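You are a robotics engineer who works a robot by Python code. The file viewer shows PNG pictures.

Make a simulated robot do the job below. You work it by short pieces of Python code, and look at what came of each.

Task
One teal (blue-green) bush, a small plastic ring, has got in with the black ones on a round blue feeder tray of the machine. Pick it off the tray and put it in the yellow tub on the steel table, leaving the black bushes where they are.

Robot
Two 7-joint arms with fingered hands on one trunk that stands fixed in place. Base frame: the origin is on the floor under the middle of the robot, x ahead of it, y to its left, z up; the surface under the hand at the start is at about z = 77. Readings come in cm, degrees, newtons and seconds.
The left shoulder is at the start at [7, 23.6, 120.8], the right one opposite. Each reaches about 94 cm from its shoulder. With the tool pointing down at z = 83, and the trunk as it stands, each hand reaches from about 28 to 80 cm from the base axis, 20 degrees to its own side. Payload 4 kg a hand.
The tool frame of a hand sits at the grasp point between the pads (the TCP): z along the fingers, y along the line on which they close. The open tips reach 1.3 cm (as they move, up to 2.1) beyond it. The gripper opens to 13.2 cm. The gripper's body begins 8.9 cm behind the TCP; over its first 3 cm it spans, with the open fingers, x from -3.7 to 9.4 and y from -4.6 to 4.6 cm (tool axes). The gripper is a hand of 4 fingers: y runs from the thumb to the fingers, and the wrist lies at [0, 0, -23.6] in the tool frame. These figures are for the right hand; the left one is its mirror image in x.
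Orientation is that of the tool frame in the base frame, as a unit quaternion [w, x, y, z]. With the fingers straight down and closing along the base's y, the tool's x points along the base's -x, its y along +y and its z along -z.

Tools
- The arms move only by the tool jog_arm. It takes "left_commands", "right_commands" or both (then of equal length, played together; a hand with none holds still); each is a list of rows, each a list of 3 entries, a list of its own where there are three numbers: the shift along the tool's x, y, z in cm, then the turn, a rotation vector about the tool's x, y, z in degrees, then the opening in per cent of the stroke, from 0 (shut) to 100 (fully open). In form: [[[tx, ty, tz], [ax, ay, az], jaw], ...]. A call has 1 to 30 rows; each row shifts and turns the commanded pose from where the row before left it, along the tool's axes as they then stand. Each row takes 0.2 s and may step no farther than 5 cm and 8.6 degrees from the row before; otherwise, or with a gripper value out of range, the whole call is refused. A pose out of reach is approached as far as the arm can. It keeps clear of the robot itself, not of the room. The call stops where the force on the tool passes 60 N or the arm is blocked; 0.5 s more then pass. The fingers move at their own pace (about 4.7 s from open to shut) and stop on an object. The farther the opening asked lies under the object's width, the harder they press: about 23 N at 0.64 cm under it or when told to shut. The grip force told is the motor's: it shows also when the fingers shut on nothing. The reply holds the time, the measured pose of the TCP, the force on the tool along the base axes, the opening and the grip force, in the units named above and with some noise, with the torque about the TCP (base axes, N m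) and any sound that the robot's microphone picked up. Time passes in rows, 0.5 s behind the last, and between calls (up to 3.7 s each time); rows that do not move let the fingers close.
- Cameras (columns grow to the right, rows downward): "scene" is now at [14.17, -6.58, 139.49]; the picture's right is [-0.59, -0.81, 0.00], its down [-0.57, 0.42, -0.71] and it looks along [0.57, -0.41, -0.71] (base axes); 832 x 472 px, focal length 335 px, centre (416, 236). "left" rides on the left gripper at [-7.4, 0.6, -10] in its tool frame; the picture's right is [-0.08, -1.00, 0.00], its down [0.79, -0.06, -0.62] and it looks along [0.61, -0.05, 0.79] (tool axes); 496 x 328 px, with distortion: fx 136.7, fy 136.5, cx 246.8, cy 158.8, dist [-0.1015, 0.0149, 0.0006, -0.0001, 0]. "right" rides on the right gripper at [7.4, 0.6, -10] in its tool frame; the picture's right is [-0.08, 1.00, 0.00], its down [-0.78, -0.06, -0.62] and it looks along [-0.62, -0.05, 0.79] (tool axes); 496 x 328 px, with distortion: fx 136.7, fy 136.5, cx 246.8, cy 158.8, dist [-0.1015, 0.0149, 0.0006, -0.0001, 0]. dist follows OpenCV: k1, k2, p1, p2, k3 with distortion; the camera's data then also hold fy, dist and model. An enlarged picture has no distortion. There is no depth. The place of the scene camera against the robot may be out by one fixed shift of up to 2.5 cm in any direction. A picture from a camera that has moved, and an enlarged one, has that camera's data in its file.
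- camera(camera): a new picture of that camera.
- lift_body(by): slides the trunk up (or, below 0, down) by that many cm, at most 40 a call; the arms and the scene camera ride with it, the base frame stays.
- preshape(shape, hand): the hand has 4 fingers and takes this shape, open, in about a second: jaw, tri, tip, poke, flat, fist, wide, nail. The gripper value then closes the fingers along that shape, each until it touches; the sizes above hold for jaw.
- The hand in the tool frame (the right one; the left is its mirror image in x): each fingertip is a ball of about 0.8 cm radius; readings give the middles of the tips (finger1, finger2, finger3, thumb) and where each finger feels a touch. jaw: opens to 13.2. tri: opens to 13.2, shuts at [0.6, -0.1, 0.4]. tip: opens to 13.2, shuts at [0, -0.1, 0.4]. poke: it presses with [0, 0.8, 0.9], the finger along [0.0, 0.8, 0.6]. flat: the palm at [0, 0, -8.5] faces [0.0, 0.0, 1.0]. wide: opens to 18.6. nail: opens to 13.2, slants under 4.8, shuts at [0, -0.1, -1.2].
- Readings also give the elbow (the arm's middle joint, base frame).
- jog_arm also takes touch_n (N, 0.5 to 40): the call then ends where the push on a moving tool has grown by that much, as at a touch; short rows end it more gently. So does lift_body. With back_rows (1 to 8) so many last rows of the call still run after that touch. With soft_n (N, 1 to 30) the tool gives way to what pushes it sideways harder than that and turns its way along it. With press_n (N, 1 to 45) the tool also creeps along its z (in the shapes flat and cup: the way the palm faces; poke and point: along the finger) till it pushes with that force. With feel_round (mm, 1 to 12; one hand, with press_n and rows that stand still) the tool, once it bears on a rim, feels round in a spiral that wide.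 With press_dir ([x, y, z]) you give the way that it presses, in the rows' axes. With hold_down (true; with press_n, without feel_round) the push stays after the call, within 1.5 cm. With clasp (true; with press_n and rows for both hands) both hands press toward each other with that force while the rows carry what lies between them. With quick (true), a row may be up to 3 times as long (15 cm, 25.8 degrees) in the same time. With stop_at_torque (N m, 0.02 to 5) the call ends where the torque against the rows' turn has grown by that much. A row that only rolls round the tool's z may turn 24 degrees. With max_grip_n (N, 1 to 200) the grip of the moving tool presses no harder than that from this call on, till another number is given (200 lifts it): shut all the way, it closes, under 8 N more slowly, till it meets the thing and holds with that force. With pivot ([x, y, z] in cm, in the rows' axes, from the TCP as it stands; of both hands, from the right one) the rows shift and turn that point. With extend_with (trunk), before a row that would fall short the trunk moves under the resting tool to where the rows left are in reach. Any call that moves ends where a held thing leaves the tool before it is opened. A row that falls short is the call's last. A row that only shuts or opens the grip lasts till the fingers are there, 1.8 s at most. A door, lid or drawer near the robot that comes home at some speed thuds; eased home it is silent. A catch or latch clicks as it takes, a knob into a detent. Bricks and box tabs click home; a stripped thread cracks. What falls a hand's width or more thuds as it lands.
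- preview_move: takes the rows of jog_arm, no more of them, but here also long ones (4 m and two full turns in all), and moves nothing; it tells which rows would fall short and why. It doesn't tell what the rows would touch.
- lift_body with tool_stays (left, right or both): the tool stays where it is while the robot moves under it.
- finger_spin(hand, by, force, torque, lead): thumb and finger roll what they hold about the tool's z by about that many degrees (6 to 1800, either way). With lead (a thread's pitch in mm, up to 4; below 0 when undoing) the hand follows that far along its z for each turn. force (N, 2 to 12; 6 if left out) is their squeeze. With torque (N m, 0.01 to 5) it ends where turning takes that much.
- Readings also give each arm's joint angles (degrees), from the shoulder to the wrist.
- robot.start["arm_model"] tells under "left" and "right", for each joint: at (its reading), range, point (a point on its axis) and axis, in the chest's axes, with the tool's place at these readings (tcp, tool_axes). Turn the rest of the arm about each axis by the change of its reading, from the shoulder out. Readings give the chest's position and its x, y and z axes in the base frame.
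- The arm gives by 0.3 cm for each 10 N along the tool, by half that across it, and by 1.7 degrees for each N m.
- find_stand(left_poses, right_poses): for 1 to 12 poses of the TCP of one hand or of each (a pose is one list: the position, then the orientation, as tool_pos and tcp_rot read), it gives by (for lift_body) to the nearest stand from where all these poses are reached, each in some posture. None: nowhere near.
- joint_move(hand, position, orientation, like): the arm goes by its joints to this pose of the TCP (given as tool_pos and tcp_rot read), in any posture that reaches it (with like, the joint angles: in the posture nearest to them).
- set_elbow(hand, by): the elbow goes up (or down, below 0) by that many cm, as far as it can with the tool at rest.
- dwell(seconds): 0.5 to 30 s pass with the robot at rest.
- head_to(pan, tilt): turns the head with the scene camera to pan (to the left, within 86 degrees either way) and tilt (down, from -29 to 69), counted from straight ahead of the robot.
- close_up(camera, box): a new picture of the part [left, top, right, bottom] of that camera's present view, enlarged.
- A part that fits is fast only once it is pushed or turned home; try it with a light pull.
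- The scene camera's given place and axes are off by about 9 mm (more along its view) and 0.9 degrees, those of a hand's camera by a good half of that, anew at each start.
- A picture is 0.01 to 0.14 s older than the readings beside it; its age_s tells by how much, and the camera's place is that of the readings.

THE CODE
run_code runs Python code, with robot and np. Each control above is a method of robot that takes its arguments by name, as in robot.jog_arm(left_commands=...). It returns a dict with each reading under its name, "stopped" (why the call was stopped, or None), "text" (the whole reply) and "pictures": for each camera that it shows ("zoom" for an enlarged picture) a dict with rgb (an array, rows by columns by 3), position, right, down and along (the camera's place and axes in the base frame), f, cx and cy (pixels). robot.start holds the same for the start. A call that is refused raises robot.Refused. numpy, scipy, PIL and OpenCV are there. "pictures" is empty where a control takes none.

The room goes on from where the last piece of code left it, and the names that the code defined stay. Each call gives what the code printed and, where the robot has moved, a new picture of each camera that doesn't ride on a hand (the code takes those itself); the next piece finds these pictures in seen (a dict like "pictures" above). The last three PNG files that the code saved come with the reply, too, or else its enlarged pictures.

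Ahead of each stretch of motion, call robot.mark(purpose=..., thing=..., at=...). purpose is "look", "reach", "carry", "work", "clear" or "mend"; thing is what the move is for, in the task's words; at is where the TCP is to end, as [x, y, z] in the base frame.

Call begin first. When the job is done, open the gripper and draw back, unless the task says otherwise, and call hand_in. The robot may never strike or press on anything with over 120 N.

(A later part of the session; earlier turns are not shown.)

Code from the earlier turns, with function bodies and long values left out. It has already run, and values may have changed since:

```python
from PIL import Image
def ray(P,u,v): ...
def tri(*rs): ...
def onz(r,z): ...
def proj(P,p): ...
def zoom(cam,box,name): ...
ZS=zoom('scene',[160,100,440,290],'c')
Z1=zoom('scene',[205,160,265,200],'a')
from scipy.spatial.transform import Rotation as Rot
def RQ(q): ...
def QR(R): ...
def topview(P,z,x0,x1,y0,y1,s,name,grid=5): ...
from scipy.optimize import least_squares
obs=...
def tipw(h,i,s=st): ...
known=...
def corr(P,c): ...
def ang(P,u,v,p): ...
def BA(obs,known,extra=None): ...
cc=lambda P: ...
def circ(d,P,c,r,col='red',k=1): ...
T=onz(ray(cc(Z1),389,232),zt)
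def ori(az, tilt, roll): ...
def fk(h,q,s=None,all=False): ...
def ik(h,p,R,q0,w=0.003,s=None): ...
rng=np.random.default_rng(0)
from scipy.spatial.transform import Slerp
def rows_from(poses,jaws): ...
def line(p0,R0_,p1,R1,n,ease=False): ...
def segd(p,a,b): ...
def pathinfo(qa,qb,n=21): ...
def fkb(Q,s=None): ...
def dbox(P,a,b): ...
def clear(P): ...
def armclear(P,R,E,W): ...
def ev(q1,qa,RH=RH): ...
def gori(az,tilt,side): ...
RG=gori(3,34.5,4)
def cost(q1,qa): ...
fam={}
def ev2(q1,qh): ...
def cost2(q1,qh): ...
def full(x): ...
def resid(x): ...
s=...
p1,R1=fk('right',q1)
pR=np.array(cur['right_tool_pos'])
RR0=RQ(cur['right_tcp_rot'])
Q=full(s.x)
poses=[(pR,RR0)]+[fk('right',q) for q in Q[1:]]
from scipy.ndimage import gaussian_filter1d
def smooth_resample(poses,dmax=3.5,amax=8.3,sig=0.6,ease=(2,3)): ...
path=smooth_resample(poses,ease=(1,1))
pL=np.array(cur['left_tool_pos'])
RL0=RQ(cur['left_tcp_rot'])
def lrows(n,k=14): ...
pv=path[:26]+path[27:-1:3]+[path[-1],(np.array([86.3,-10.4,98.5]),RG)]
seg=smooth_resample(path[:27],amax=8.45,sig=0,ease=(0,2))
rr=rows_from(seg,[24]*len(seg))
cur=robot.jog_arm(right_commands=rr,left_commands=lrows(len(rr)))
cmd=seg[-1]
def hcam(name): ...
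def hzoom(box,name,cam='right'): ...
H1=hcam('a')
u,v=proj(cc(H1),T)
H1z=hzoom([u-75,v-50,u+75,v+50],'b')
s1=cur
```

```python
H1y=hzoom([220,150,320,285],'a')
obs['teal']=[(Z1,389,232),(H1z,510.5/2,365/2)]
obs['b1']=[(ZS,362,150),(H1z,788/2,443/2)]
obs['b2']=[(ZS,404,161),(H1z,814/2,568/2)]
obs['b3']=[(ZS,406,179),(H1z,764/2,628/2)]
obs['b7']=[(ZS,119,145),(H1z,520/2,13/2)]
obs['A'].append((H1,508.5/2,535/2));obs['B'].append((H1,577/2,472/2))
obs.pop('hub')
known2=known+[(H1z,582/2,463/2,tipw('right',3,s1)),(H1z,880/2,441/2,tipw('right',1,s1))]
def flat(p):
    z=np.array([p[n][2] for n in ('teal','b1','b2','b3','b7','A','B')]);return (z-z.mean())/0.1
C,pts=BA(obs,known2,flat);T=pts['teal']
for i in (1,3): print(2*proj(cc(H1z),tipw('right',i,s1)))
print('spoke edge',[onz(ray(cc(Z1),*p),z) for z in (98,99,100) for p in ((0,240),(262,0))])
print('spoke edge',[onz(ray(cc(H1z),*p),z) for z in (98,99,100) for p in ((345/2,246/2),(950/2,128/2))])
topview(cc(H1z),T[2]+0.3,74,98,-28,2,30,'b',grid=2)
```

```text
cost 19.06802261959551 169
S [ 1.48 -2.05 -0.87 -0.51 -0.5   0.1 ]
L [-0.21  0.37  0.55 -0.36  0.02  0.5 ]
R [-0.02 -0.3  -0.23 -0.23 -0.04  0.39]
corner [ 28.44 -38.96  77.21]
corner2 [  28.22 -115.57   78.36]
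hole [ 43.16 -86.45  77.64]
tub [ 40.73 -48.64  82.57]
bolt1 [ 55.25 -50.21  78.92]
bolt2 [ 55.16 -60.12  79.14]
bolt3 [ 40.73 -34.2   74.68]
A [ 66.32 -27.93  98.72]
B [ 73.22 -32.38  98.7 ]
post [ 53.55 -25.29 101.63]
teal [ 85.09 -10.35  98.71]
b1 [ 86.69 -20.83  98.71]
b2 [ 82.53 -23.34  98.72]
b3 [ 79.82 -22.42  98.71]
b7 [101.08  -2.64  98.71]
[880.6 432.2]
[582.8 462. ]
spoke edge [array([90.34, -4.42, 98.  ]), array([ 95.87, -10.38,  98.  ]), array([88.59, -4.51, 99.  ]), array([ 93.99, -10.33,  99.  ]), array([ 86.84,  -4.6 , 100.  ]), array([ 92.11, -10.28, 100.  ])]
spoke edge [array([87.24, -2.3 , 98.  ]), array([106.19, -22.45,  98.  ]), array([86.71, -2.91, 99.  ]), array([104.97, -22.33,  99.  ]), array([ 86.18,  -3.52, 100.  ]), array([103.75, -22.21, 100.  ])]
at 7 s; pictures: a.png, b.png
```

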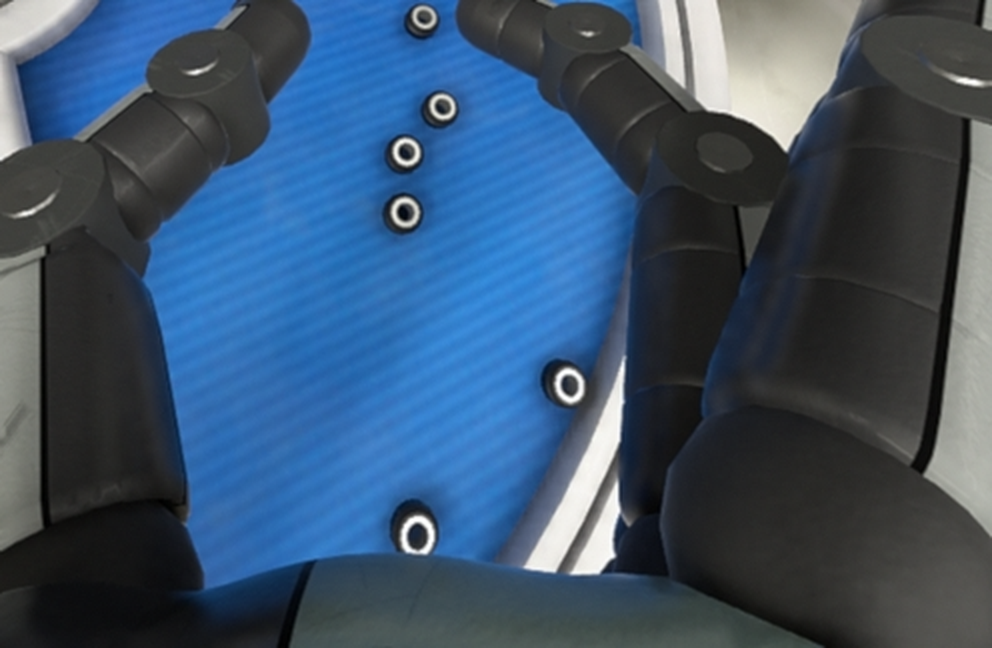

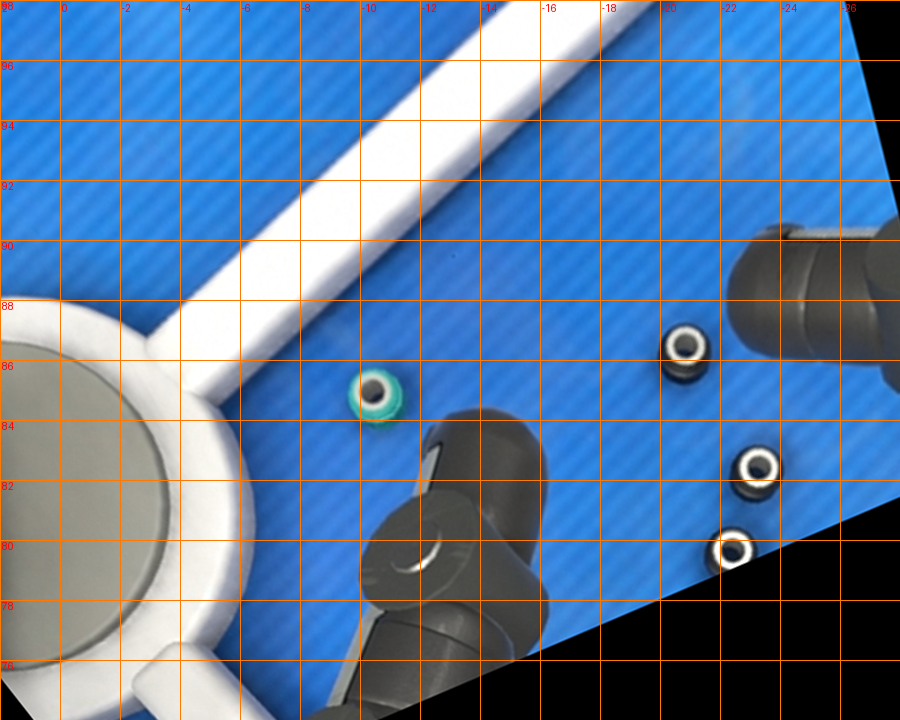

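```python
def toolpt(P,u,v,s,x):
    o,d=ray(cc(P),u,v);R=RQ(s['right_tcp_rot']).inv();o=R.apply(o-np.array(s['right_tool_pos']));d=R.apply(d)
    return (o+d*(x-o[0])/d[0]).round(2)
print('thumb distal',toolpt(H1z,474/2,510/2,s1,1.0),toolpt(H1z,405/2,520/2,s1,1.0),toolpt(H1z,553/2,500/2,s1,1.0))
print('thumb mid',toolpt(H1,335/2,390/2,s1,1.1),toolpt(H1,305/2,395/2,s1,1.1))
print('finger distal',toolpt(H1y,586/2,27/2,s1,0.9),toolpt(H1y,630/2,32/2,s1,0.9),'mid',toolpt(H1y,724/2,154/2,s1,1.0),toolpt(H1y,787/2,165/2,s1,1.0))
print('thumb tip edges',toolpt(H1z,633/2,465/2,s1,0),toolpt(H1z,565/2,410/2,s1,0),toolpt(H1z,545/2,413/2,s1,0),'finger',toolpt(H1z,833/2,440/2,s1,0),toolpt(H1z,895/2,390/2,s1,0))
ZH=hzoom([105,95,205,180],'a')
ZH2=zoom('scene',[160,170,250,235],'b');ZH2['cam']='S'
```

```text
thumb distal [ 1.   -3.58 -1.83] [ 1.   -4.51 -1.94] [ 1.   -2.51 -1.73]
thumb mid [ 1.1  -5.31 -4.85] [ 1.1  -6.34 -5.03]
finger distal [ 0.9   3.75 -1.4 ] [ 0.9   4.48 -1.63] mid [ 1.    4.8  -4.63] [ 1.    5.54 -4.88]
thumb tip edges [-0.   -1.76  0.26] [ 0.   -3.17  2.04] [ 0.   -3.53  1.99] finger [0.   1.51 0.56] [-0.    2.73  1.91]
b (472, 832, 3) 2433.9 1948.2 479.3
at 7 s; pictures: a.png, b.png
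```

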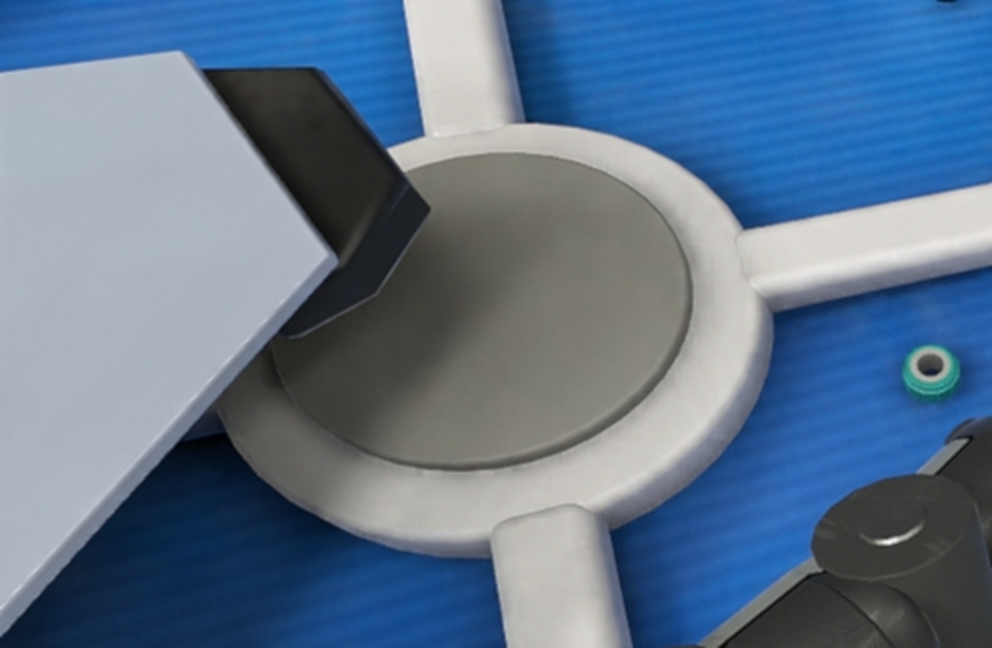

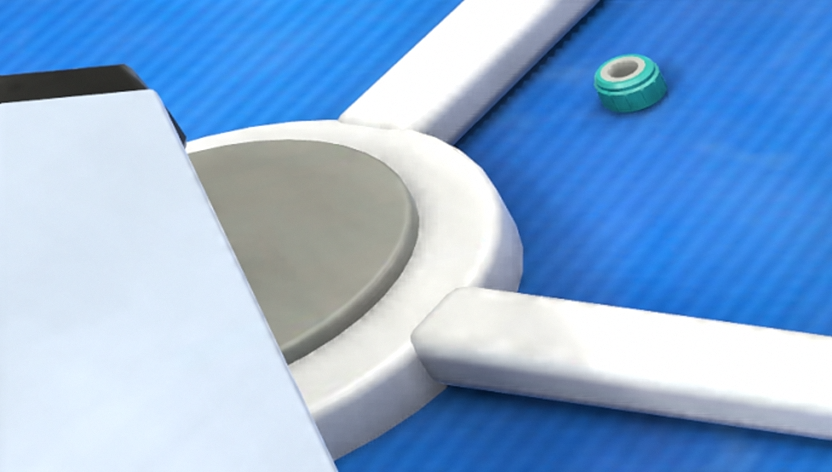

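```python
print('teal check',proj(cc(ZH2),T),'(622,67)')
def fitc(ob,x0):
    def f(x):
        return [np.linalg.norm((lambda o,d:o+d*(x[2]-o[2])/d[2])(*ray(cc(P),u,v))[:2]-x[:2])-x[3] for P,u,v in ob]
    r=least_squares(f,x0);return r.x.round(2),np.round(r.fun,2)
print('grey',fitc([(ZH,u/2,v/2) for u,v in ((505,152),(620,184),(688,290),(640,385),(560,445),(460,465),(340,438))]+[(ZH2,u,v) for u,v in ((200,151),(290,139),(380,160),(411,215),(370,283),(290,347))],[80,0,100,5]))
print('white',fitc([(ZH,u/2,v/2) for u,v in ((560,126),(660,156),(715,200),(757,340),(700,440),(430,540),(300,500))]+[(ZH2,u,v) for u,v in ((200,139),(300,121),(470,158),(500,215),(480,265),(380,365),(320,398))],[80,0,100,7]))
print('spoke root',tri(ray(cc(ZH),737/2,233/2),ray(cc(ZH2),339,119)),'cover',tri(ray(cc(ZH),336/2,258/2),ray(cc(ZH2),154,90)))
```

```text
teal check [624.6  68.8] (622,67)
grey (array([80.81,  1.3 , 99.99,  5.26]), array([ 0.05, -0.07,  0.07, -0.07,  0.08,  0.01, -0.03, -0.03,  0.02,  0.  ,  0.03, -0.11,  0.05]))
white (array([80.8 ,  1.09, 99.37,  6.97]), array([ 0.11,  0.04, -0.04,  0.11,  0.12,  0.11,  0.06, -0.09, -0.1 , -0.08,  0.07, -0.06, -0.08, -0.15]))
spoke root (array([86.32, -3.03, 99.38]), [0.01, 0.01]) cover (array([ 78.31,  -0.5 , 106.28]), [0.04, 0.04])
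at 7 s; pictures: none, as the robot has not moved
```

```python
sp=rng.normal(size=(250,3));sp/=np.linalg.norm(sp,axis=1)[:,None]
def cyl(y,z,r,w): return np.array([[x,y+r*np.cos(a),z+r*np.sin(a)] for x in (-w,0,w) for a in np.linspace(0,6.28,30)])
def handpts(w):
    d=(w-3.05)/2
    th=np.vstack([[0,-2.6-d,.38]+.9*sp,[0,-3.1-d*.9,-.7]+.92*sp,cyl(-3.58-.8*d,-1.83,1.05,1.0),[0,-4.45-.7*d,-3.3]+1.0*sp,cyl(-5.3-.5*d,-4.85,1.15,1.1)])
    fi=np.vstack([[0,2.3+d,.67]+.8*sp]);idl=np.vstack([[-2.3,10,-1]+.85*sp,[2.3,10,-1]+.85*sp,cyl(8.7,-3.1,1,.9)+[-2.3,0,0]])
    return th,fi,idl
HC=np.array([80.8,1.2]);sd=np.array([0.69,-0.724]);sn=np.array([-0.724,-0.69])
print('spoke edges offs',[(onz(ray(cc(H1z),u/2,v/2),z)[:2]-HC)@sn for u,v,z in ((345,246,99.4),(950,128,99.4),(375,317,97.9),(950,193,97.9),(372,290,99.4))],'teal',(T[:2]-HC)@sn)
def d2(a,b):
    d=np.stack([a,b],-1);return np.linalg.norm(np.maximum(d,0),axis=-1)+np.minimum(d.max(-1),0)
def gpos(R,h=0.85): return T+[0,0,h-1.0]-R.apply([0,-0.1,0.52])
def gcl(R,w,p=None):
    p=gpos(R) if p is None else p;th,fi,idl=[p+R.apply(a) for a in handpts(w)]
    hub=d2(np.linalg.norm(th[:,:2]-HC,axis=1)-7.3,th[:,2]-99.45).min()
    spk=d2(np.abs((th[:,:2]-HC)@sn)-1.3,th[:,2]-99.5).min()
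    bb=min(d2(np.linalg.norm(idl[:,:2]-pts[b][:2],axis=1)-.9,idl[:,2]-T[2]).min() for b in ('b1','b2','b3'))
    return np.round([hub,spk,bb,th[:,2].min()-T[2]+1,fi[:,2].min()-T[2]+1,idl[:,2].min()-T[2]+1],2)
qc=np.array(cur['right_joint angles'])
for az in (-10,-5,0,5,10,40,45):
  for tilt in ((32,35) if az<20 else (42,)):
    R=gori(az,tilt,2.5);q,er=ik('right',gpos(R),R,fam['low'])
    print(az,tilt,gcl(R,3.05),gcl(R,2.6)[:2],q.round(0),round(er,2))
```

```text
spoke edges offs [np.float64(-1.118400000000002), np.float64(-0.943120000000005), np.float64(1.0629999999999997), np.float64(1.4035799999999927), np.float64(0.9575599999999963)] teal 4.8642981248851624
-10 32 [ 0.2   0.58  1.03 -0.03  0.03  0.52] [0.34 0.74] [ 72.  -3. -24.  39. -32. -78. 149.] 0.0
-10 35 [ 0.15  0.61  1.02 -0.04  0.04  0.37] [0.25 0.77] [ 69.  -1. -26.  44. -33. -78. 151.] 0.0
-5 32 [ 0.15  0.79  1.09 -0.03  0.03  0.52] [0.3  0.87] [ 71.  -2. -22.  40. -36. -77. 146.] 0.0
-5 35 [ 0.1   0.82  1.07 -0.04  0.04  0.37] [0.23 0.91] [ 68.  -1. -24.  46. -36. -76. 148.] 0.0
0 32 [ 0.15  0.94  1.22 -0.03  0.03  0.52] [0.31 1.03] [ 70.  -1. -20.  41. -39. -76. 143.] 0.0
0 35 [ 0.1   0.99  1.2  -0.04  0.04  0.37] [0.26 1.09] [ 68.   0. -22.  47. -39. -75. 145.] 0.0
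5 32 [ 0.2   1.14  1.09 -0.03  0.03  0.52] [0.37 1.24] [ 70.  -1. -18.  41. -42. -74. 140.] 0.0
5 35 [ 0.18  1.17  1.09 -0.04  0.04  0.37] [0.33 1.3 ] [ 67.   1. -19.  47. -42. -73. 142.] 0.0
10 32 [ 0.32  1.35  0.86 -0.03  0.03  0.52] [0.49 1.47] [ 70.  -0. -15.  41. -45. -72. 136.] 0.0
10 35 [ 0.3   1.35  0.84 -0.04  0.04  0.37] [0.46 1.47] [ 67.   1. -17.  46. -45. -71. 138.] 0.0
40 42 [ 1.49  2.61  0.44 -0.05  0.04  0.03] [1.63 2.62] [ 69.   5.  -5.  37. -60. -53. 113.] 0.0
45 42 [ 1.7   2.82  1.06 -0.05  0.04  0.03] [1.83 2.82] [ 72.   5.  -3.  30. -60. -52. 105.] 0.0
at 7 s; pictures: none, as the robot has not moved
```

```python
RG=gori(10,32,2.5);PG=gpos(RG);print(PG)
PHv=PG+[0,0,4.0]
mid=[(np.array([81.2,-15.8,110.6]),Slerp([0,1],Rot.concatenate([cmd[1],RG]))(0.42)),(np.array([84.0,-11.9,106.6]),Slerp([0,1],Rot.concatenate([cmd[1],RG]))(0.85))]
seg=smooth_resample([cmd]+mid+[(PHv,RG)],dmax=2.6,amax=7,sig=0.35,ease=(1,2));rr=rows_from(seg,[21]*len(seg));print(len(rr))
pv=robot.preview_move(right_commands=rows_from(seg+[(PG+[0.3,0,-0.3],RG)],[21]*30))['text'];print(pv)
assert 'every row' in pv
robot.mark(purpose='reach',thing='teal bush',at=[float(x) for x in PHv])
cur=robot.jog_arm(right_commands=rr);print(cur['text']);cmd=seg[-1]
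H2=hcam('a');u,v=proj(cc(H2),T);print(u,v)
H2z=hzoom([u-60,v-45,u+60,v+35],'b');s2=cur
print(2*proj(cc(H2z),T))
ZS4=zoom('scene',[180,120,320,210],'c');ZS4['cam']='S'
```

```text
[ 84.83197375 -10.47769734  99.00615282]
8
every row is in reach
right fingertips at the last pose, as now bent (base frame): [[88.2, -19.8, 101.5], [85.8, -12.5, 98.6], [84.4, -20.6, 99.0], [84.9, -7.7, 98.5]]
t: 10.0
left_tool_pos: [46.96, 11.02, 123.63]
left_tcp_rot: [-0.001, 0.0, 1.0, 0.002]
left_wrist_force: [-1.2, 0.6, 0.3]
left_wrist_torque: [0.0, 0.02, 0.01]
left_width: 13.17
left_grip_force: 0.0
left_shape: jaw
left_fingertips: [[-2.28, 7.37, 0.53], [-0.01, 7.38, 0.52], [2.28, 7.41, 0.55], [-0.01, -7.54, 0.37]]
left_joint angles: [160.2, 13.1, -131.1, 96.0, -68.5, 64.7, -110.7]
left_elbow: [20.54, 29.1, 152.44]
right_tool_pos: [84.78, -10.47, 103.28]
right_tcp_rot: [-0.003, 0.956, 0.09, 0.278]
right_wrist_force: [0.0, 0.0, 0.8]
right_wrist_torque: [0.03, 0.01, -0.03]
right_width: 2.83
right_grip_force: 0.1
right_shape: tip
right_fingertips: [[2.28, 9.94, -0.97], [0.02, 2.21, 0.46], [-2.3, 10.03, -1.03], [0.07, -2.32, 0.19]]
right_joint angles: [82.1, 2.1, -28.1, 31.5, -63.1, -61.3, 158.3]
right_elbow: [41.89, -23.36, 119.0]
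right joints allow a turn about the tool's z of: [190.0, -360.0]
trunk travel left (down, up): [-68.8, 25.2]
chest position: [0.4, -0.06, 120.9]
chest axes: [[1.0, 0.0, -0.004], [0.0, 1.0, 0.0], [0.004, 0.0, 1.0]]
head pan, tilt: [-35.8, 45.0]
248.1 151.8
[496.  366.4]
c (472, 832, 3) 1757.8 1286.6 608.4
at 10 s; pictures: scene, a.png, b.png, c.png
```

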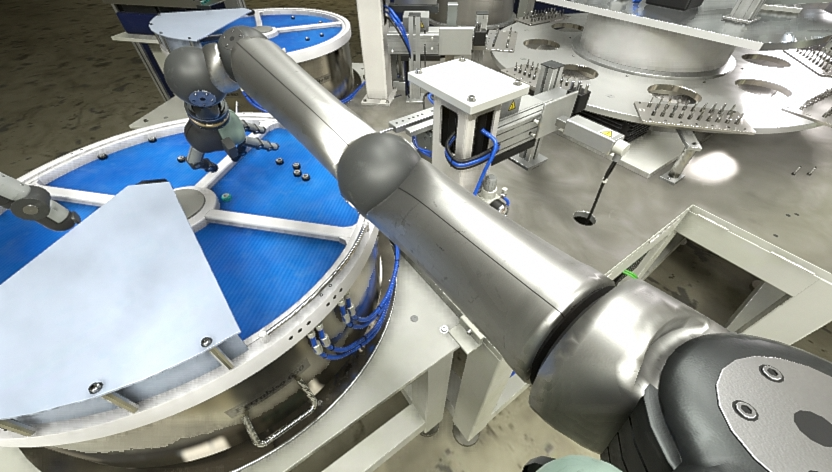

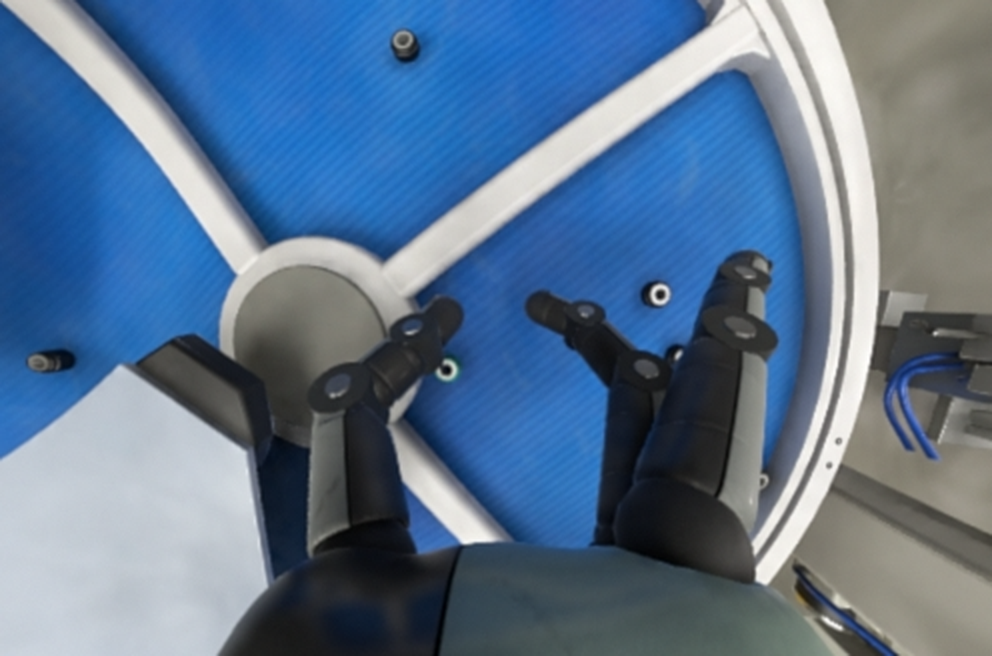

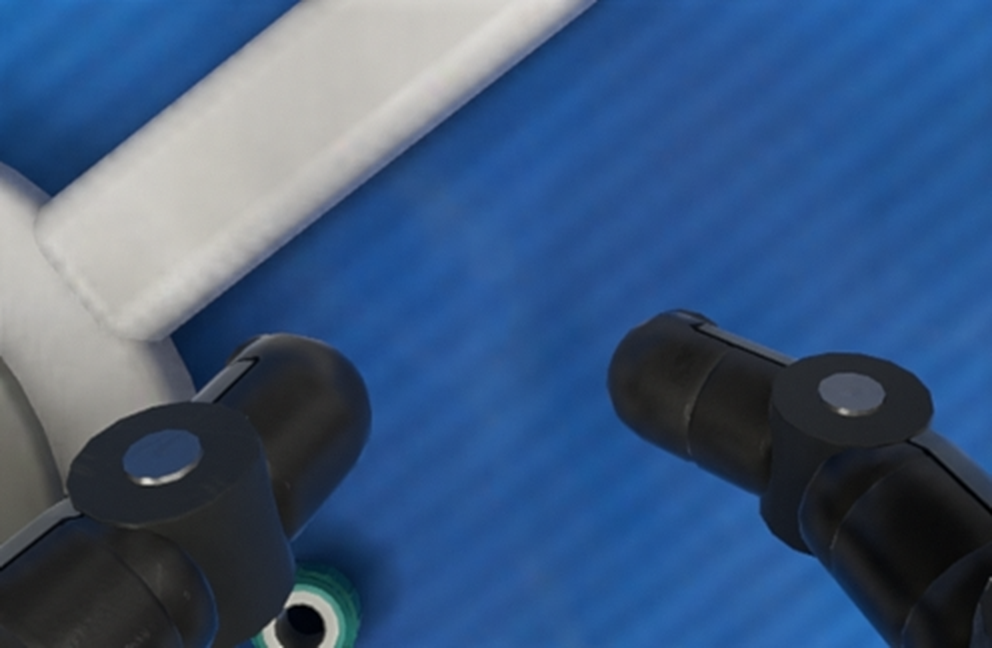

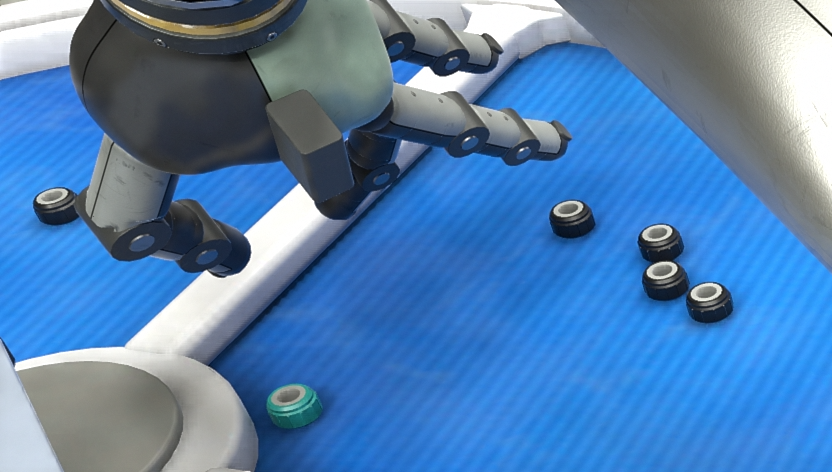

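```python
H2z=hzoom([185,150,275,210],'a')
ZS5=zoom('scene',[190,170,260,215],'b');ZS5['cam']='S'
H2w=hzoom([290,110,400,185],'c')
print(proj(cc(H2),pts['b1'])*2,proj(cc(H2),pts['b7'])*2,proj(cc(H2w),pts['b1'])*2)
print(proj(cc(ZS4),pts['b1']),proj(cc(ZS4),pts['b2']),proj(cc(ZS4),pts['b7']))
for i in range(4): print(tipw('right',i,s2).round(2),proj(cc(ZS4),tipw('right',i,s2)))
print(tri(ray(cc(ZS4),289,395),ray(cc(H2),446/2,370/2)))
```

```text
b (472, 832, 3) 3515.7 2419.4 692.3
[657.4 295.8] [401.6  46.2] [306.2 339. ]
[568.8 209.2] [659.  233.4] [ 55.1 197.3]
[ 87.88 -19.91 105.75] [486.1  56.2]
[ 85.43 -12.62 103.  ] [346.2 198.2]
[ 84.07 -20.79 103.37] [556.2 140.6]
[ 84.54  -8.17 103.05] [233.2 244.7]
(array([80.43, -7.5 , 98.66]), [0.01, 0.01])
at 10 s; pictures: a.png, b.png, c.png
```

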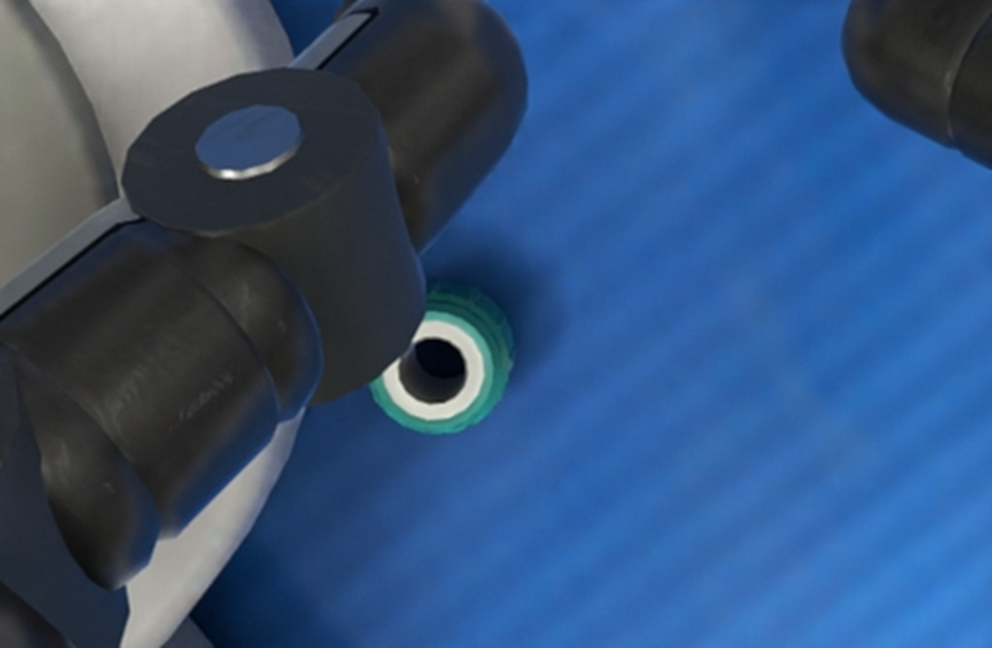

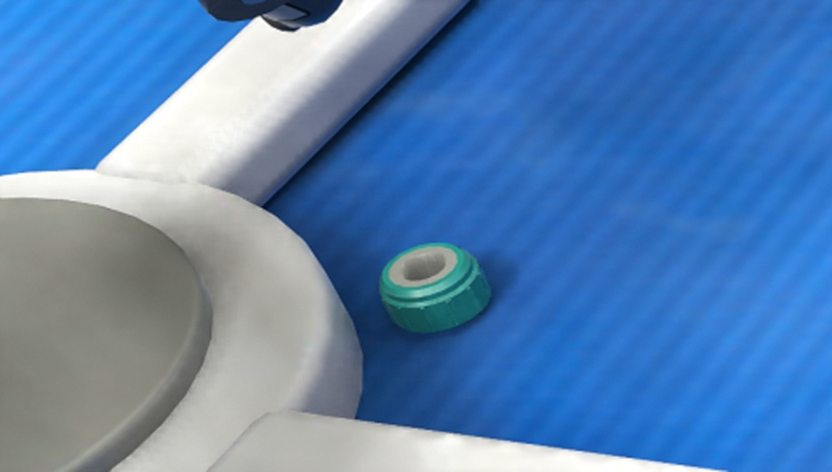

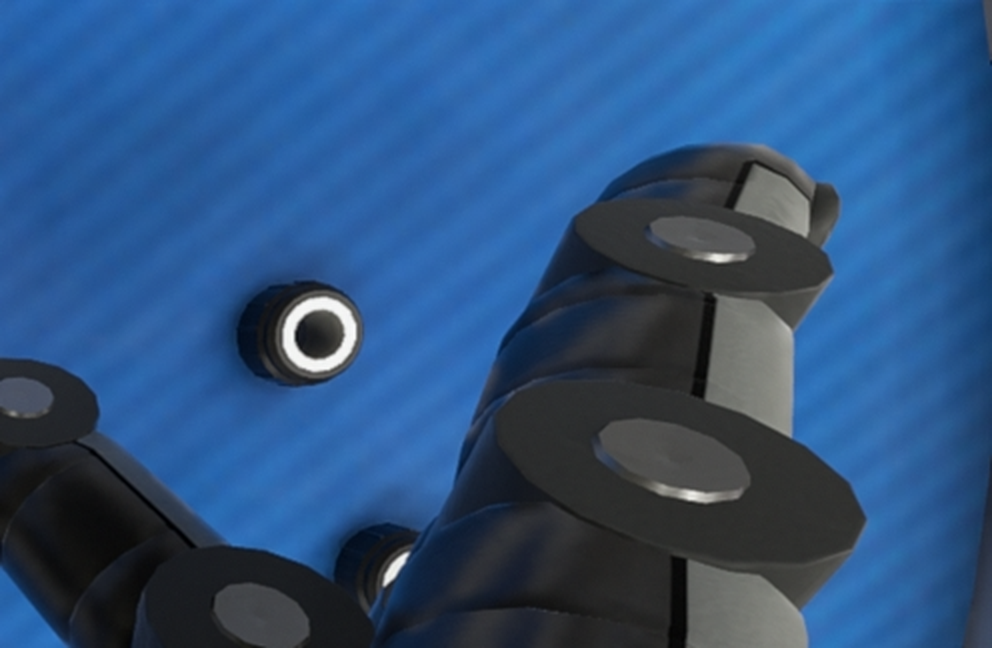

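```python
obs['teal2']=[(ZS5,423,265),(H2z,434/2,371/2)]
obs['b1'].append((H2w,320/2,334/2));obs['b7'].append((H2,404/2,41/2))
known3=known2+[(H2z,444/2,84/2,tipw('right',3,s2))]
def flat(p):
    z=np.array([p[n][2] for n in ('teal','teal2','b1','b2','b3','b7','A','B')]);return (z-z.mean())/0.1
C,pts=BA(obs,known3,flat);T=pts['teal2']
print('hand cam only',onz(ray(cc(H2z),434/2,371/2),T[2]),'thumb px',2*proj(cc(H2z),tipw('right',3,s2)))
for z in (T[2]-1,T[2]+.3):
    ed=np.array([onz(ray(cc(H2z),u/2,v/2),z) for u,v in ((303,410),(280,478),(250,540),(195,612),(293,55),(275,3))])
    print(ed[:,:2].tolist(),np.linalg.norm(ed[:,:2]-HC,axis=1).round(2))
print('white ring dia',np.linalg.norm(onz(ray(cc(H2z),383/2,371/2),T[2])-onz(ray(cc(H2z),485/2,371/2),T[2])),'bush r from hub',np.linalg.norm(T[:2]-HC))
topview(cc(H2),T[2],70,96,-24,6,28,'b',grid=2)
```

```text
cost 24.20248996586638 185
S [ 1.37 -2.   -0.73 -0.46 -0.47  0.24]
L [-0.21  0.3   0.48 -0.34 -0.07  0.49]
R [-0.06 -0.27 -0.04 -0.17  0.17  0.53]
corner [ 28.57 -38.81  77.26]
corner2 [  28.22 -115.53   78.18]
hole [ 43.22 -86.04  77.72]
tub [ 40.83 -48.49  82.6 ]
bolt1 [ 55.29 -50.03  79.  ]
bolt2 [ 55.22 -60.04  79.1 ]
bolt3 [ 40.83 -34.05  74.77]
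A [ 66.42 -27.88  98.7 ]
B [ 73.27 -32.32  98.69]
post [ 53.63 -25.25 101.62]
teal [ 85.14 -10.46  98.72]
b1 [ 86.73 -20.93  98.75]
b2 [ 82.56 -23.36  98.73]
b3 [ 79.87 -22.44  98.72]
b7 [101.23  -2.87  98.7 ]
teal2 [80.49 -7.62 98.72]
hand cam only [80.49 -7.62 98.72] thumb px [451.2  81.2]
[[79.49, -5.83], [78.55, -5.6], [77.67, -5.26], [76.62, -4.61], [84.1, -5.38], [84.74, -5.1]] [7.15 7.16 7.18 7.16 7.36 7.43]
[[79.95, -6.13], [79.08, -5.91], [78.26, -5.6], [77.29, -5.0], [84.23, -5.71], [84.82, -5.46]] [7.38 7.32 7.26 7.12 7.71 7.78]
white ring dia 1.2557467897629673 bush r from hub 8.82447574200341
at 10 s; pictures: b.png
```

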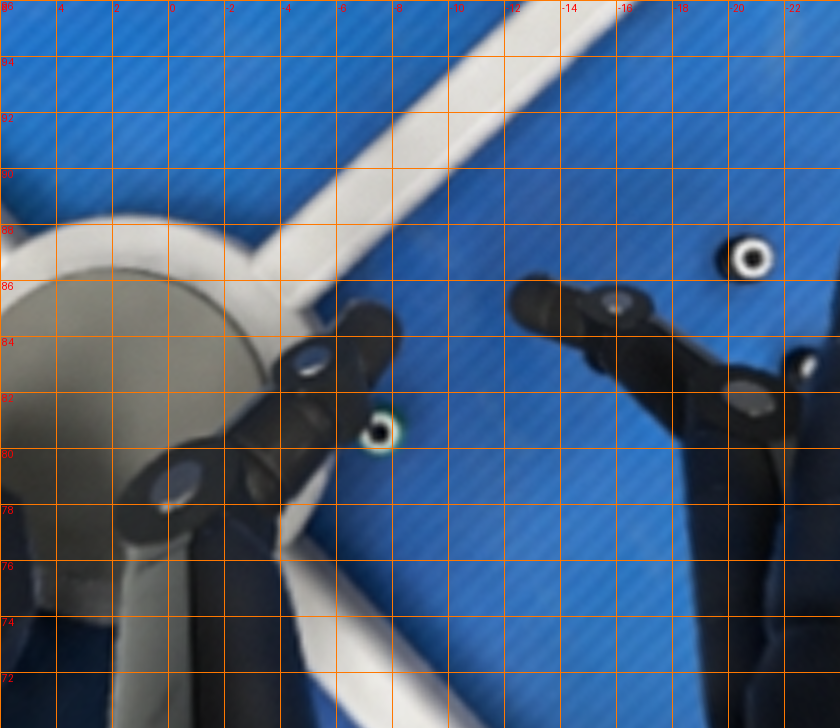

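```python
HC=np.array([80.95,1.2])
def handpts(w):
    d=(w-2.83)/2
    th=np.vstack([[0.05,-2.35-d,.22]+.88*sp,[0,-2.9-d*.9,-.85]+.92*sp,cyl(-3.5-.8*d,-1.9,1.05,1.0),[0,-4.4-.7*d,-3.3]+1.0*sp,cyl(-5.3-.5*d,-4.85,1.15,1.1)])
    fi=np.vstack([[0,2.21+d,.48]+.8*sp,cyl(3.7+.8*d,-1.5,.9,.9),cyl(4.8,-4.6,1,1)]);idl=np.vstack([[-2.3,10,-1]+.85*sp,[2.3,10,-1]+.85*sp,cyl(8.7,-3.1,1,.9)+[-2.3,0,0]])
    return th,fi,idl
def gpos(R,h=0.9): return T+[0,0,h-1.0]-R.apply([0.04,-0.06,0.35])
def obst(X):
    hub=min(d2(np.linalg.norm(X[:,:2]-HC,axis=1)-7.27,X[:,2]-99.45).min(),d2(np.linalg.norm(X[:,:2]-HC,axis=1)-5.4,X[:,2]-100.1).min())
    spk=min(d2(np.abs((X[:,:2]-HC)@n_)-1.25,X[:,2]-99.55).min() for n_ in (sn,sd))
    bb=min(d2(np.linalg.norm(X[:,:2]-pts[b][:2],axis=1)-.9,X[:,2]-T[2]).min() for b in ('b1','b2','b3'))
    return hub,spk,bb
def gcl(R,w,p=None):
    p=gpos(R) if p is None else p;th,fi,idl=[p+R.apply(a) for a in handpts(w)]
    return np.round([*obst(th)[:2],min(obst(fi)),min(obst(idl))],2)
qc=np.array(cur['right_joint angles'])
for az in (65,70,75,80):
  for tilt in (25,32,40):
   for side in (5,8,11):
    R=gori(az,tilt,0)*Rot.from_euler('x',-side,degrees=True)
    q,er=ik('right',gpos(R),R,qc,s=cur);F=fk('right',q,cur,all=True)[2]
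    dz=R.apply([0,3.4,0.27])[2]
    print(az,tilt,side,'ydir',round(np.degrees(np.arctan2(*R.apply([0,1,0])[[0,1]]*[1,-1]))),'dz',round(dz,2),gcl(R,2.83),q.round(0),round(er,2))
```

```text
65 25 5 ydir 63 dz 0.02 [0.07 0.84 1.89 1.27] [ 85.  -1.   3.   9. -56. -69.  83.] 0.01
65 25 8 ydir 62 dz 0.19 [0.02 0.64 1.93 1.79] [ 85.   0. -11.  11. -66. -58.  96.] 0.01
65 25 11 ydir 60 dz 0.35 [-0.02  0.43  1.97  2.3 ] [ 84.   2. -26.  18. -73. -47. 110.] 0.01
65 32 5 ydir 62 dz 0.02 [0.06 0.91 1.9  1.49] [ 84.   2.  -7.  10. -68. -53.  95.] 0.01
65 32 8 ydir 61 dz 0.17 [-0.    0.71  1.95  2.01] [ 82.   5. -24.  21. -74. -40. 110.] 0.01
65 32 11 ydir 59 dz 0.33 [-0.06  0.51  1.99  2.52] [ 78.   7. -27.  32. -75. -40. 118.] 0.0
65 40 5 ydir 62 dz 0.02 [0.05 0.94 1.9  1.74] [ 80.   8. -22.  22. -75. -33. 108.] 0.01
65 40 8 ydir 60 dz 0.16 [-0.03  0.72  1.96  2.26] [ 75.  10. -24.  34. -75. -33. 115.] 0.0
65 40 11 ydir 58 dz 0.29 [-0.1   0.44  2.02  2.78] [ 71.  11. -25.  43. -74. -34. 120.] 0.0
70 25 5 ydir 68 dz 0.02 [0.26 0.94 1.73 1.19] [ 84.  -2.  10.   9. -49. -74.  70.] 0.02
70 25 8 ydir 67 dz 0.19 [0.21 0.73 1.77 1.66] [ 85.  -0.  -1.   9. -60. -65.  83.] 0.01
70 25 11 ydir 65 dz 0.35 [0.16 0.54 1.81 2.13] [ 85.   1. -17.  13. -69. -52.  98.] 0.01
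70 32 5 ydir 67 dz 0.02 [0.26 1.02 1.74 1.31] [ 84.   1.   7.   8. -60. -65.  78.] 0.01
70 32 8 ydir 66 dz 0.17 [0.2  0.82 1.79 1.77] [ 84.   3. -10.  11. -69. -50.  93.] 0.01
70 32 11 ydir 64 dz 0.33 [0.14 0.62 1.83 2.25] [ 81.   6. -26.  23. -75. -38. 108.] 0.0
70 40 5 ydir 67 dz 0.02 [0.26 1.11 1.74 1.44] [ 82.   4.   1.   9. -68. -51.  85.] 0.01
70 40 8 ydir 65 dz 0.16 [0.18 0.9  1.8  1.9 ] [ 80.   8. -22.  21. -75. -31. 104.] 0.01
70 40 11 ydir 63 dz 0.29 [0.1  0.65 1.86 2.39] [ 75.  10. -24.  34. -75. -32. 112.] 0.0
75 25 5 ydir 73 dz 0.02 [0.46 1.07 1.56 1.19] [ 84.  -2.  15.   9. -41. -79.  57.] 0.02
75 25 8 ydir 72 dz 0.19 [0.41 0.86 1.6  1.66] [ 84.  -1.   7.   9. -53. -71.  70.] 0.01
75 25 11 ydir 70 dz 0.35 [0.36 0.68 1.64 2.12] [ 85.   0.  -6.  10. -64. -60.  84.] 0.01
75 32 5 ydir 72 dz 0.02 [0.46 1.17 1.57 1.3 ] [ 83.   0.  17.   8. -50. -73.  62.] 0.02
75 32 8 ydir 71 dz 0.17 [0.39 0.96 1.62 1.74] [ 84.   2.   6.   8. -61. -63.  76.] 0.01
75 32 11 ydir 69 dz 0.33 [0.33 0.77 1.67 2.17] [ 84.   3. -14.  12. -71. -46.  92.] 0.01
75 40 5 ydir 72 dz 0.02 [0.45 1.27 1.56 1.37] [ 81.   3.  20.   7. -57. -67.  66.] 0.02
75 40 8 ydir 70 dz 0.16 [0.38 1.06 1.63 1.77] [ 82.   4.   3.   9. -67. -52.  81.] 0.02
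75 40 11 ydir 68 dz 0.29 [0.31 0.87 1.69 2.2 ] [ 80.   8. -23.  21. -75. -30. 100.] 0.01
80 25 5 ydir 78 dz 0.02 [0.67 1.23 1.37 0.93] [ 84.  -4.  20.  10. -31. -82.  41.] 0.03
80 25 8 ydir 77 dz 0.19 [0.62 1.03 1.42 1.24] [ 84.  -2.  13.   9. -46. -76.  57.] 0.02
80 25 11 ydir 75 dz 0.35 [0.56 0.86 1.46 1.65] [ 85.  -0.   3.   9. -58. -67.  70.] 0.01
80 32 5 ydir 77 dz 0.02 [0.66 1.34 1.38 1.  ] [ 83.  -1.  25.   9. -39. -79.  46.] 0.02
80 32 8 ydir 76 dz 0.17 [0.6  1.14 1.44 1.3 ] [ 83.   1.  17.   8. -52. -72.  60.] 0.02
80 32 11 ydir 74 dz 0.33 [0.53 0.96 1.5  1.67] [ 84.   2.   4.   9. -63. -60.  74.] 0.01
80 40 5 ydir 77 dz 0.02 [0.65 1.46 1.39 1.04] [ 81.   1.  31.   8. -44. -76.  47.] 0.02
80 40 8 ydir 75 dz 0.16 [0.57 1.26 1.45 1.38] [ 81.   3.  21.   7. -56. -67.  61.] 0.02
80 40 11 ydir 73 dz 0.29 [0.5  1.07 1.52 1.74] [ 82.   5.   4.   9. -67. -52.  76.] 0.02
at 10 s; pictures: none, as the robot has not moved
```

```python
print(fk('right',qc,cur)[0],cur['right_tool_pos'],cmd[0])
for az,tilt,side in ((77,20,8),(77,25,6),(77,25,8),(77,30,8),(77,35,8),(77,35,10),(80,30,8),(83,30,8),(74,32,8),(77,42,9)):
    R=gori(az,tilt,0)*Rot.from_euler('x',-side,degrees=True);p=gpos(R)
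    ps=line(cmd[0],cmd[1],p+[0,0,2.8],R,10)+[(p+[0,0,1.4],R),(p,R),(p+[.5,0,0],R),(p+[1,0,0],R),(p+[1.5,0,0],R),(p+[2,0,0],R),(p+[3,0,0],R)]
    print(az,tilt,side,robot.preview_move(right_commands=rows_from(ps,[21]*30))['text'].split('\n')[0][:170])
```

```text
[ 84.4448156  -10.2897005  103.72650107] [84.78, -10.47, 103.28] [ 84.83197375 -10.47769734 103.00615282]
77 20 8 right hand would fall short: row 17 (row 17: the arm is stretched; short by 0.7 cm and 0.0 degrees; no clear posture reaches the last pose from here; it does with the too
77 25 6 right hand would fall short: row 17 (row 17: the arm is stretched; short by 0.9 cm and 0.0 degrees; no clear posture reaches the last pose from here; it does with the too
77 25 8 every row is in reach
77 30 8 every row is in reach
77 35 8 every row is in reach
77 35 10 every row is in reach
80 30 8 every row is in reach
83 30 8 right hand would fall short: row 17 (row 17: the arm is stretched; short by 0.7 cm and 0.0 degrees; no clear posture reaches the last pose from here; it does with the too
74 32 8 every row is in reach
77 42 9 every row is in reach
at 10 s; pictures: scene
```

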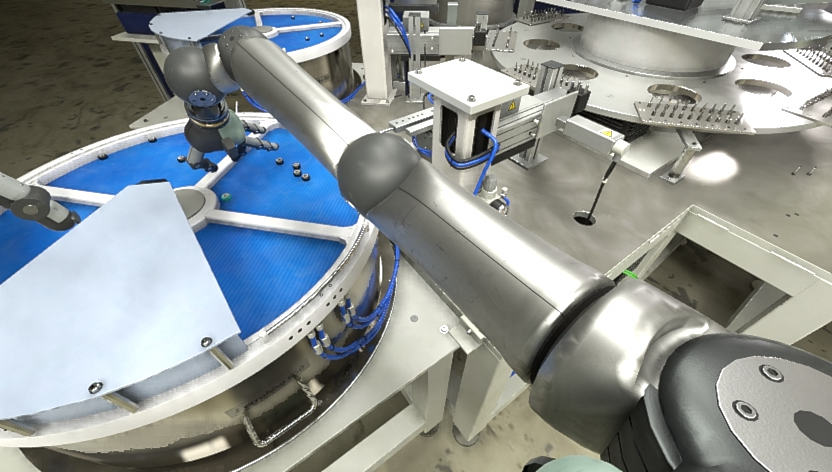

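```python
RG=gori(79,28,0)*Rot.from_euler('x',-6.5,degrees=True);PG=gpos(RG);print(PG,gcl(RG,2.83))
def now(): return np.array(cur['right_tool_pos']),RQ(cur['right_tcp_rot'])
seg=smooth_resample([now(),(PG+[0,0,2.5],RG)],dmax=2,amax=8.2,sig=0,ease=(1,2))
cl=np.array([gcl(R,2.83,p) for p,R in seg]);print(len(seg),cl.min(0));assert cl.min()>0.9
robot.mark(purpose='reach',thing='teal bush',at=[float(x) for x in seg[-1][0]])
cur=robot.jog_arm(right_commands=rows_from(seg,[21]*30))
def show(r): print('\n'.join(l for l in r['text'].split('\n') if not l.startswith(('left','chest','head','trunk'))))
show(cur)
H3=hcam('a');u,v=proj(cc(H3),T)
H3z=hzoom([u-54,v-36,u+54,v+36],'b');s3=cur
print(2*proj(cc(H3z),T))
ZS6=zoom('scene',[170,150,290,225],'c');ZS6['cam']='S'
```

```text
[80.4703243  -7.82087405 98.91214121] [0.59 1.14 1.44 1.27]
11 [1.28 2.38 2.06 2.54]
t: 12.9
right_tool_pos: [80.41, -7.7, 101.25]
right_tcp_rot: [-0.11, 0.757, 0.605, 0.221]
right_wrist_force: [0.2, 0.2, -0.5]
right_wrist_torque: [-0.01, 0.01, -0.02]
right_width: 2.83
right_grip_force: 0.1
right_shape: tip
right_fingertips: [[2.28, 9.94, -0.97], [0.02, 2.21, 0.46], [-2.3, 10.03, -1.03], [0.07, -2.32, 0.19]]
right_joint angles: [86.8, -1.1, 16.8, 6.7, -47.3, -77.4, 58.6]
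right_elbow: [41.87, -23.88, 121.91]
right joints allow a turn about the tool's z of: [110.0, -230.0]
[500.  330.6]
c (472, 832, 3) 2109.4 1586.6 541.2
at 13 s; pictures: scene, a.png, b.png, c.png
```

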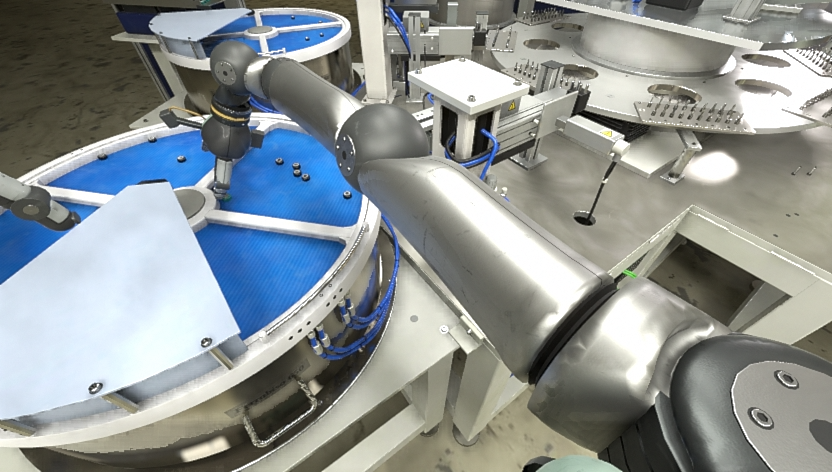

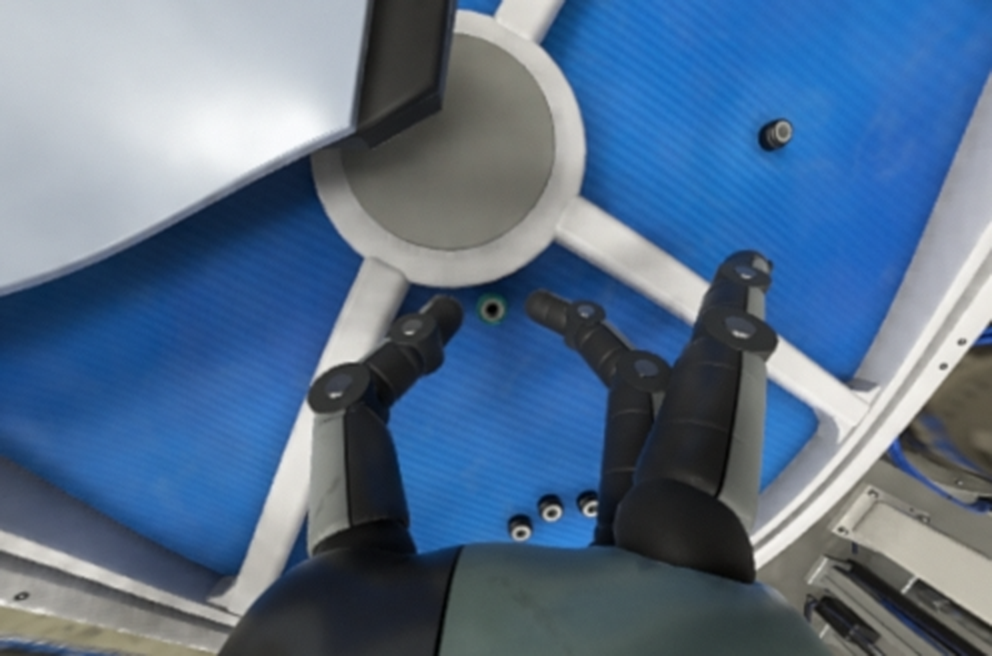

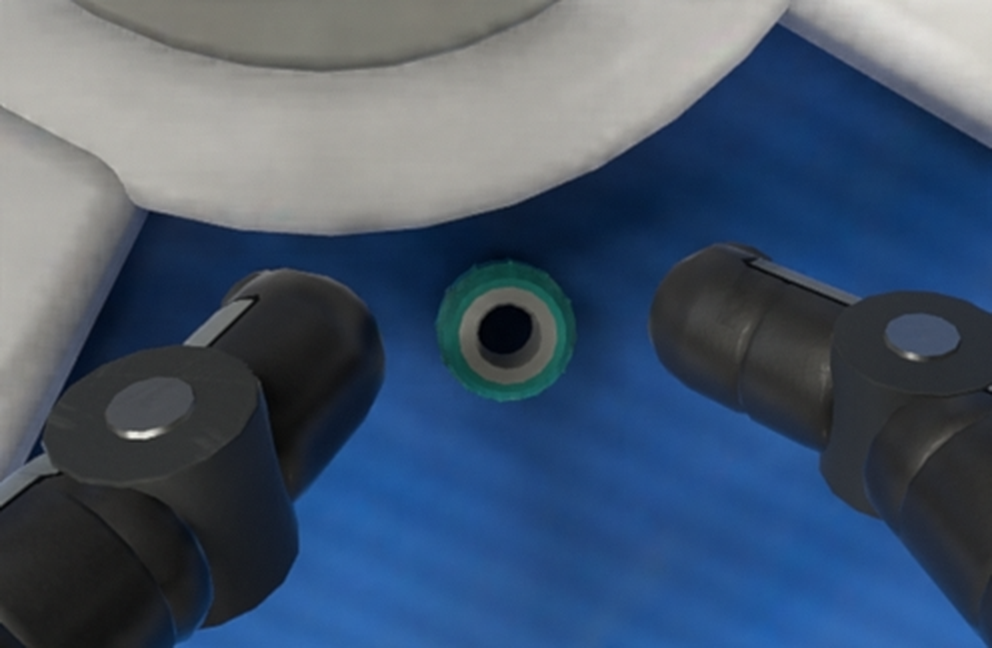

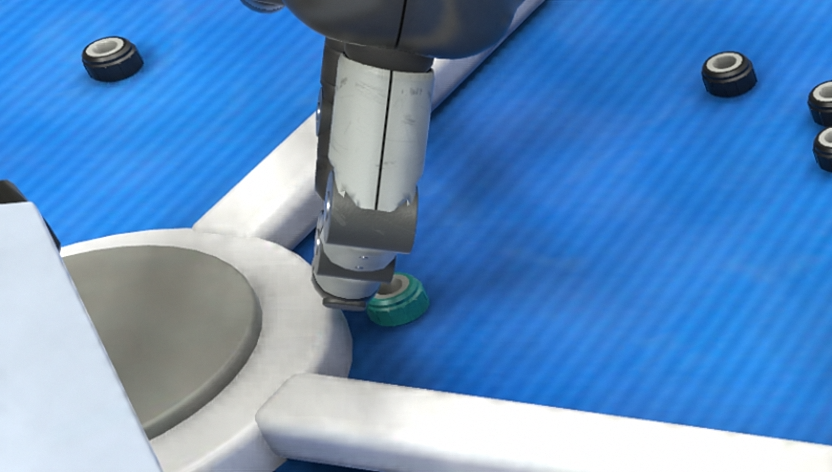

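```python
Tn=onz(ray(cc(H3z),507/2,335/2),T[2])
a=onz(ray(cc(H3z),302/2,354/2),tipw('right',3,cur)[2]);b=onz(ray(cc(H3z),723/2,322/2),tipw('right',1,cur)[2])
print(Tn,a,tipw('right',3,cur).round(2),b,tipw('right',1,cur).round(2))
dxy=Tn-(a+b)/2;dxy[2]=0;print(dxy)
p,R=now();drop=(a[2]+b[2])/2-(T[2]-1+0.8);print('drop',drop)
zs=[0.6,1.3,1.8,2.05,2.2,2.32,2.42,2.52,2.62,2.72,2.82]
ps=[(p,R)]+[(p+dxy-[0,0,z],R) for z in zs]
robot.mark(purpose='reach',thing='teal bush',at=[float(x) for x in p+dxy-[0,0,drop]])
cur=robot.jog_arm(right_commands=rows_from(ps,[21]*30),touch_n=2.5);show(cur);print(cur['stopped'])
H4z=hzoom([192,118,300,190],'b')
ZS6=zoom('scene',[170,150,290,225],'c');ZS6['cam']='S'
for i in range(4): print(tipw('right',i,cur).round(2))
```

```text
[80.56 -7.7  98.72] [ 78.39  -6.83 100.88] [ 78.22  -6.99 100.88] [ 82.76  -7.96 101.08] [ 82.64  -8.02 101.08]
[-0.015 -0.305  0.   ]
drop 2.4621222324732486
t: 14.8
right_tool_pos: [80.35, -8.03, 99.35]
right_tcp_rot: [-0.11, 0.757, 0.605, 0.221]
right_wrist_force: [-0.3, 0.1, 1.1]
right_wrist_torque: [0.0, 0.04, -0.02]
right_width: 2.83
right_grip_force: 0.1
right_shape: tip
right_fingertips: [[2.28, 9.94, -0.97], [0.02, 2.21, 0.46], [-2.3, 10.03, -1.03], [0.07, -2.32, 0.19]]
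right_touch: [-, -, -, [-0.55, -2.61, 1.39]]
right_joint angles: [80.4, -2.6, 20.1, 16.2, -48.4, -81.8, 58.5]
right_elbow: [41.69, -23.04, 117.94]
right joints allow a turn about the tool's z of: [200.0, -230.0]
stopped in row 6 (right hand): the force on the tool changed by as much as was asked; the commanded pose now lies on the row's line, as far along as the tool got
stopped in row 6 (right hand): the force on the tool changed by as much as was asked; the commanded pose now lies on the row's line, as far along as the tool got
c (472, 832, 3) 2109.4 1586.6 541.2
[ 90.13  -8.9  102.27]
[82.58 -8.35 99.18]
[ 89.43 -12.92 100.19]
[78.16 -7.32 98.98]
at 15 s; pictures: scene, b.png, c.png
```

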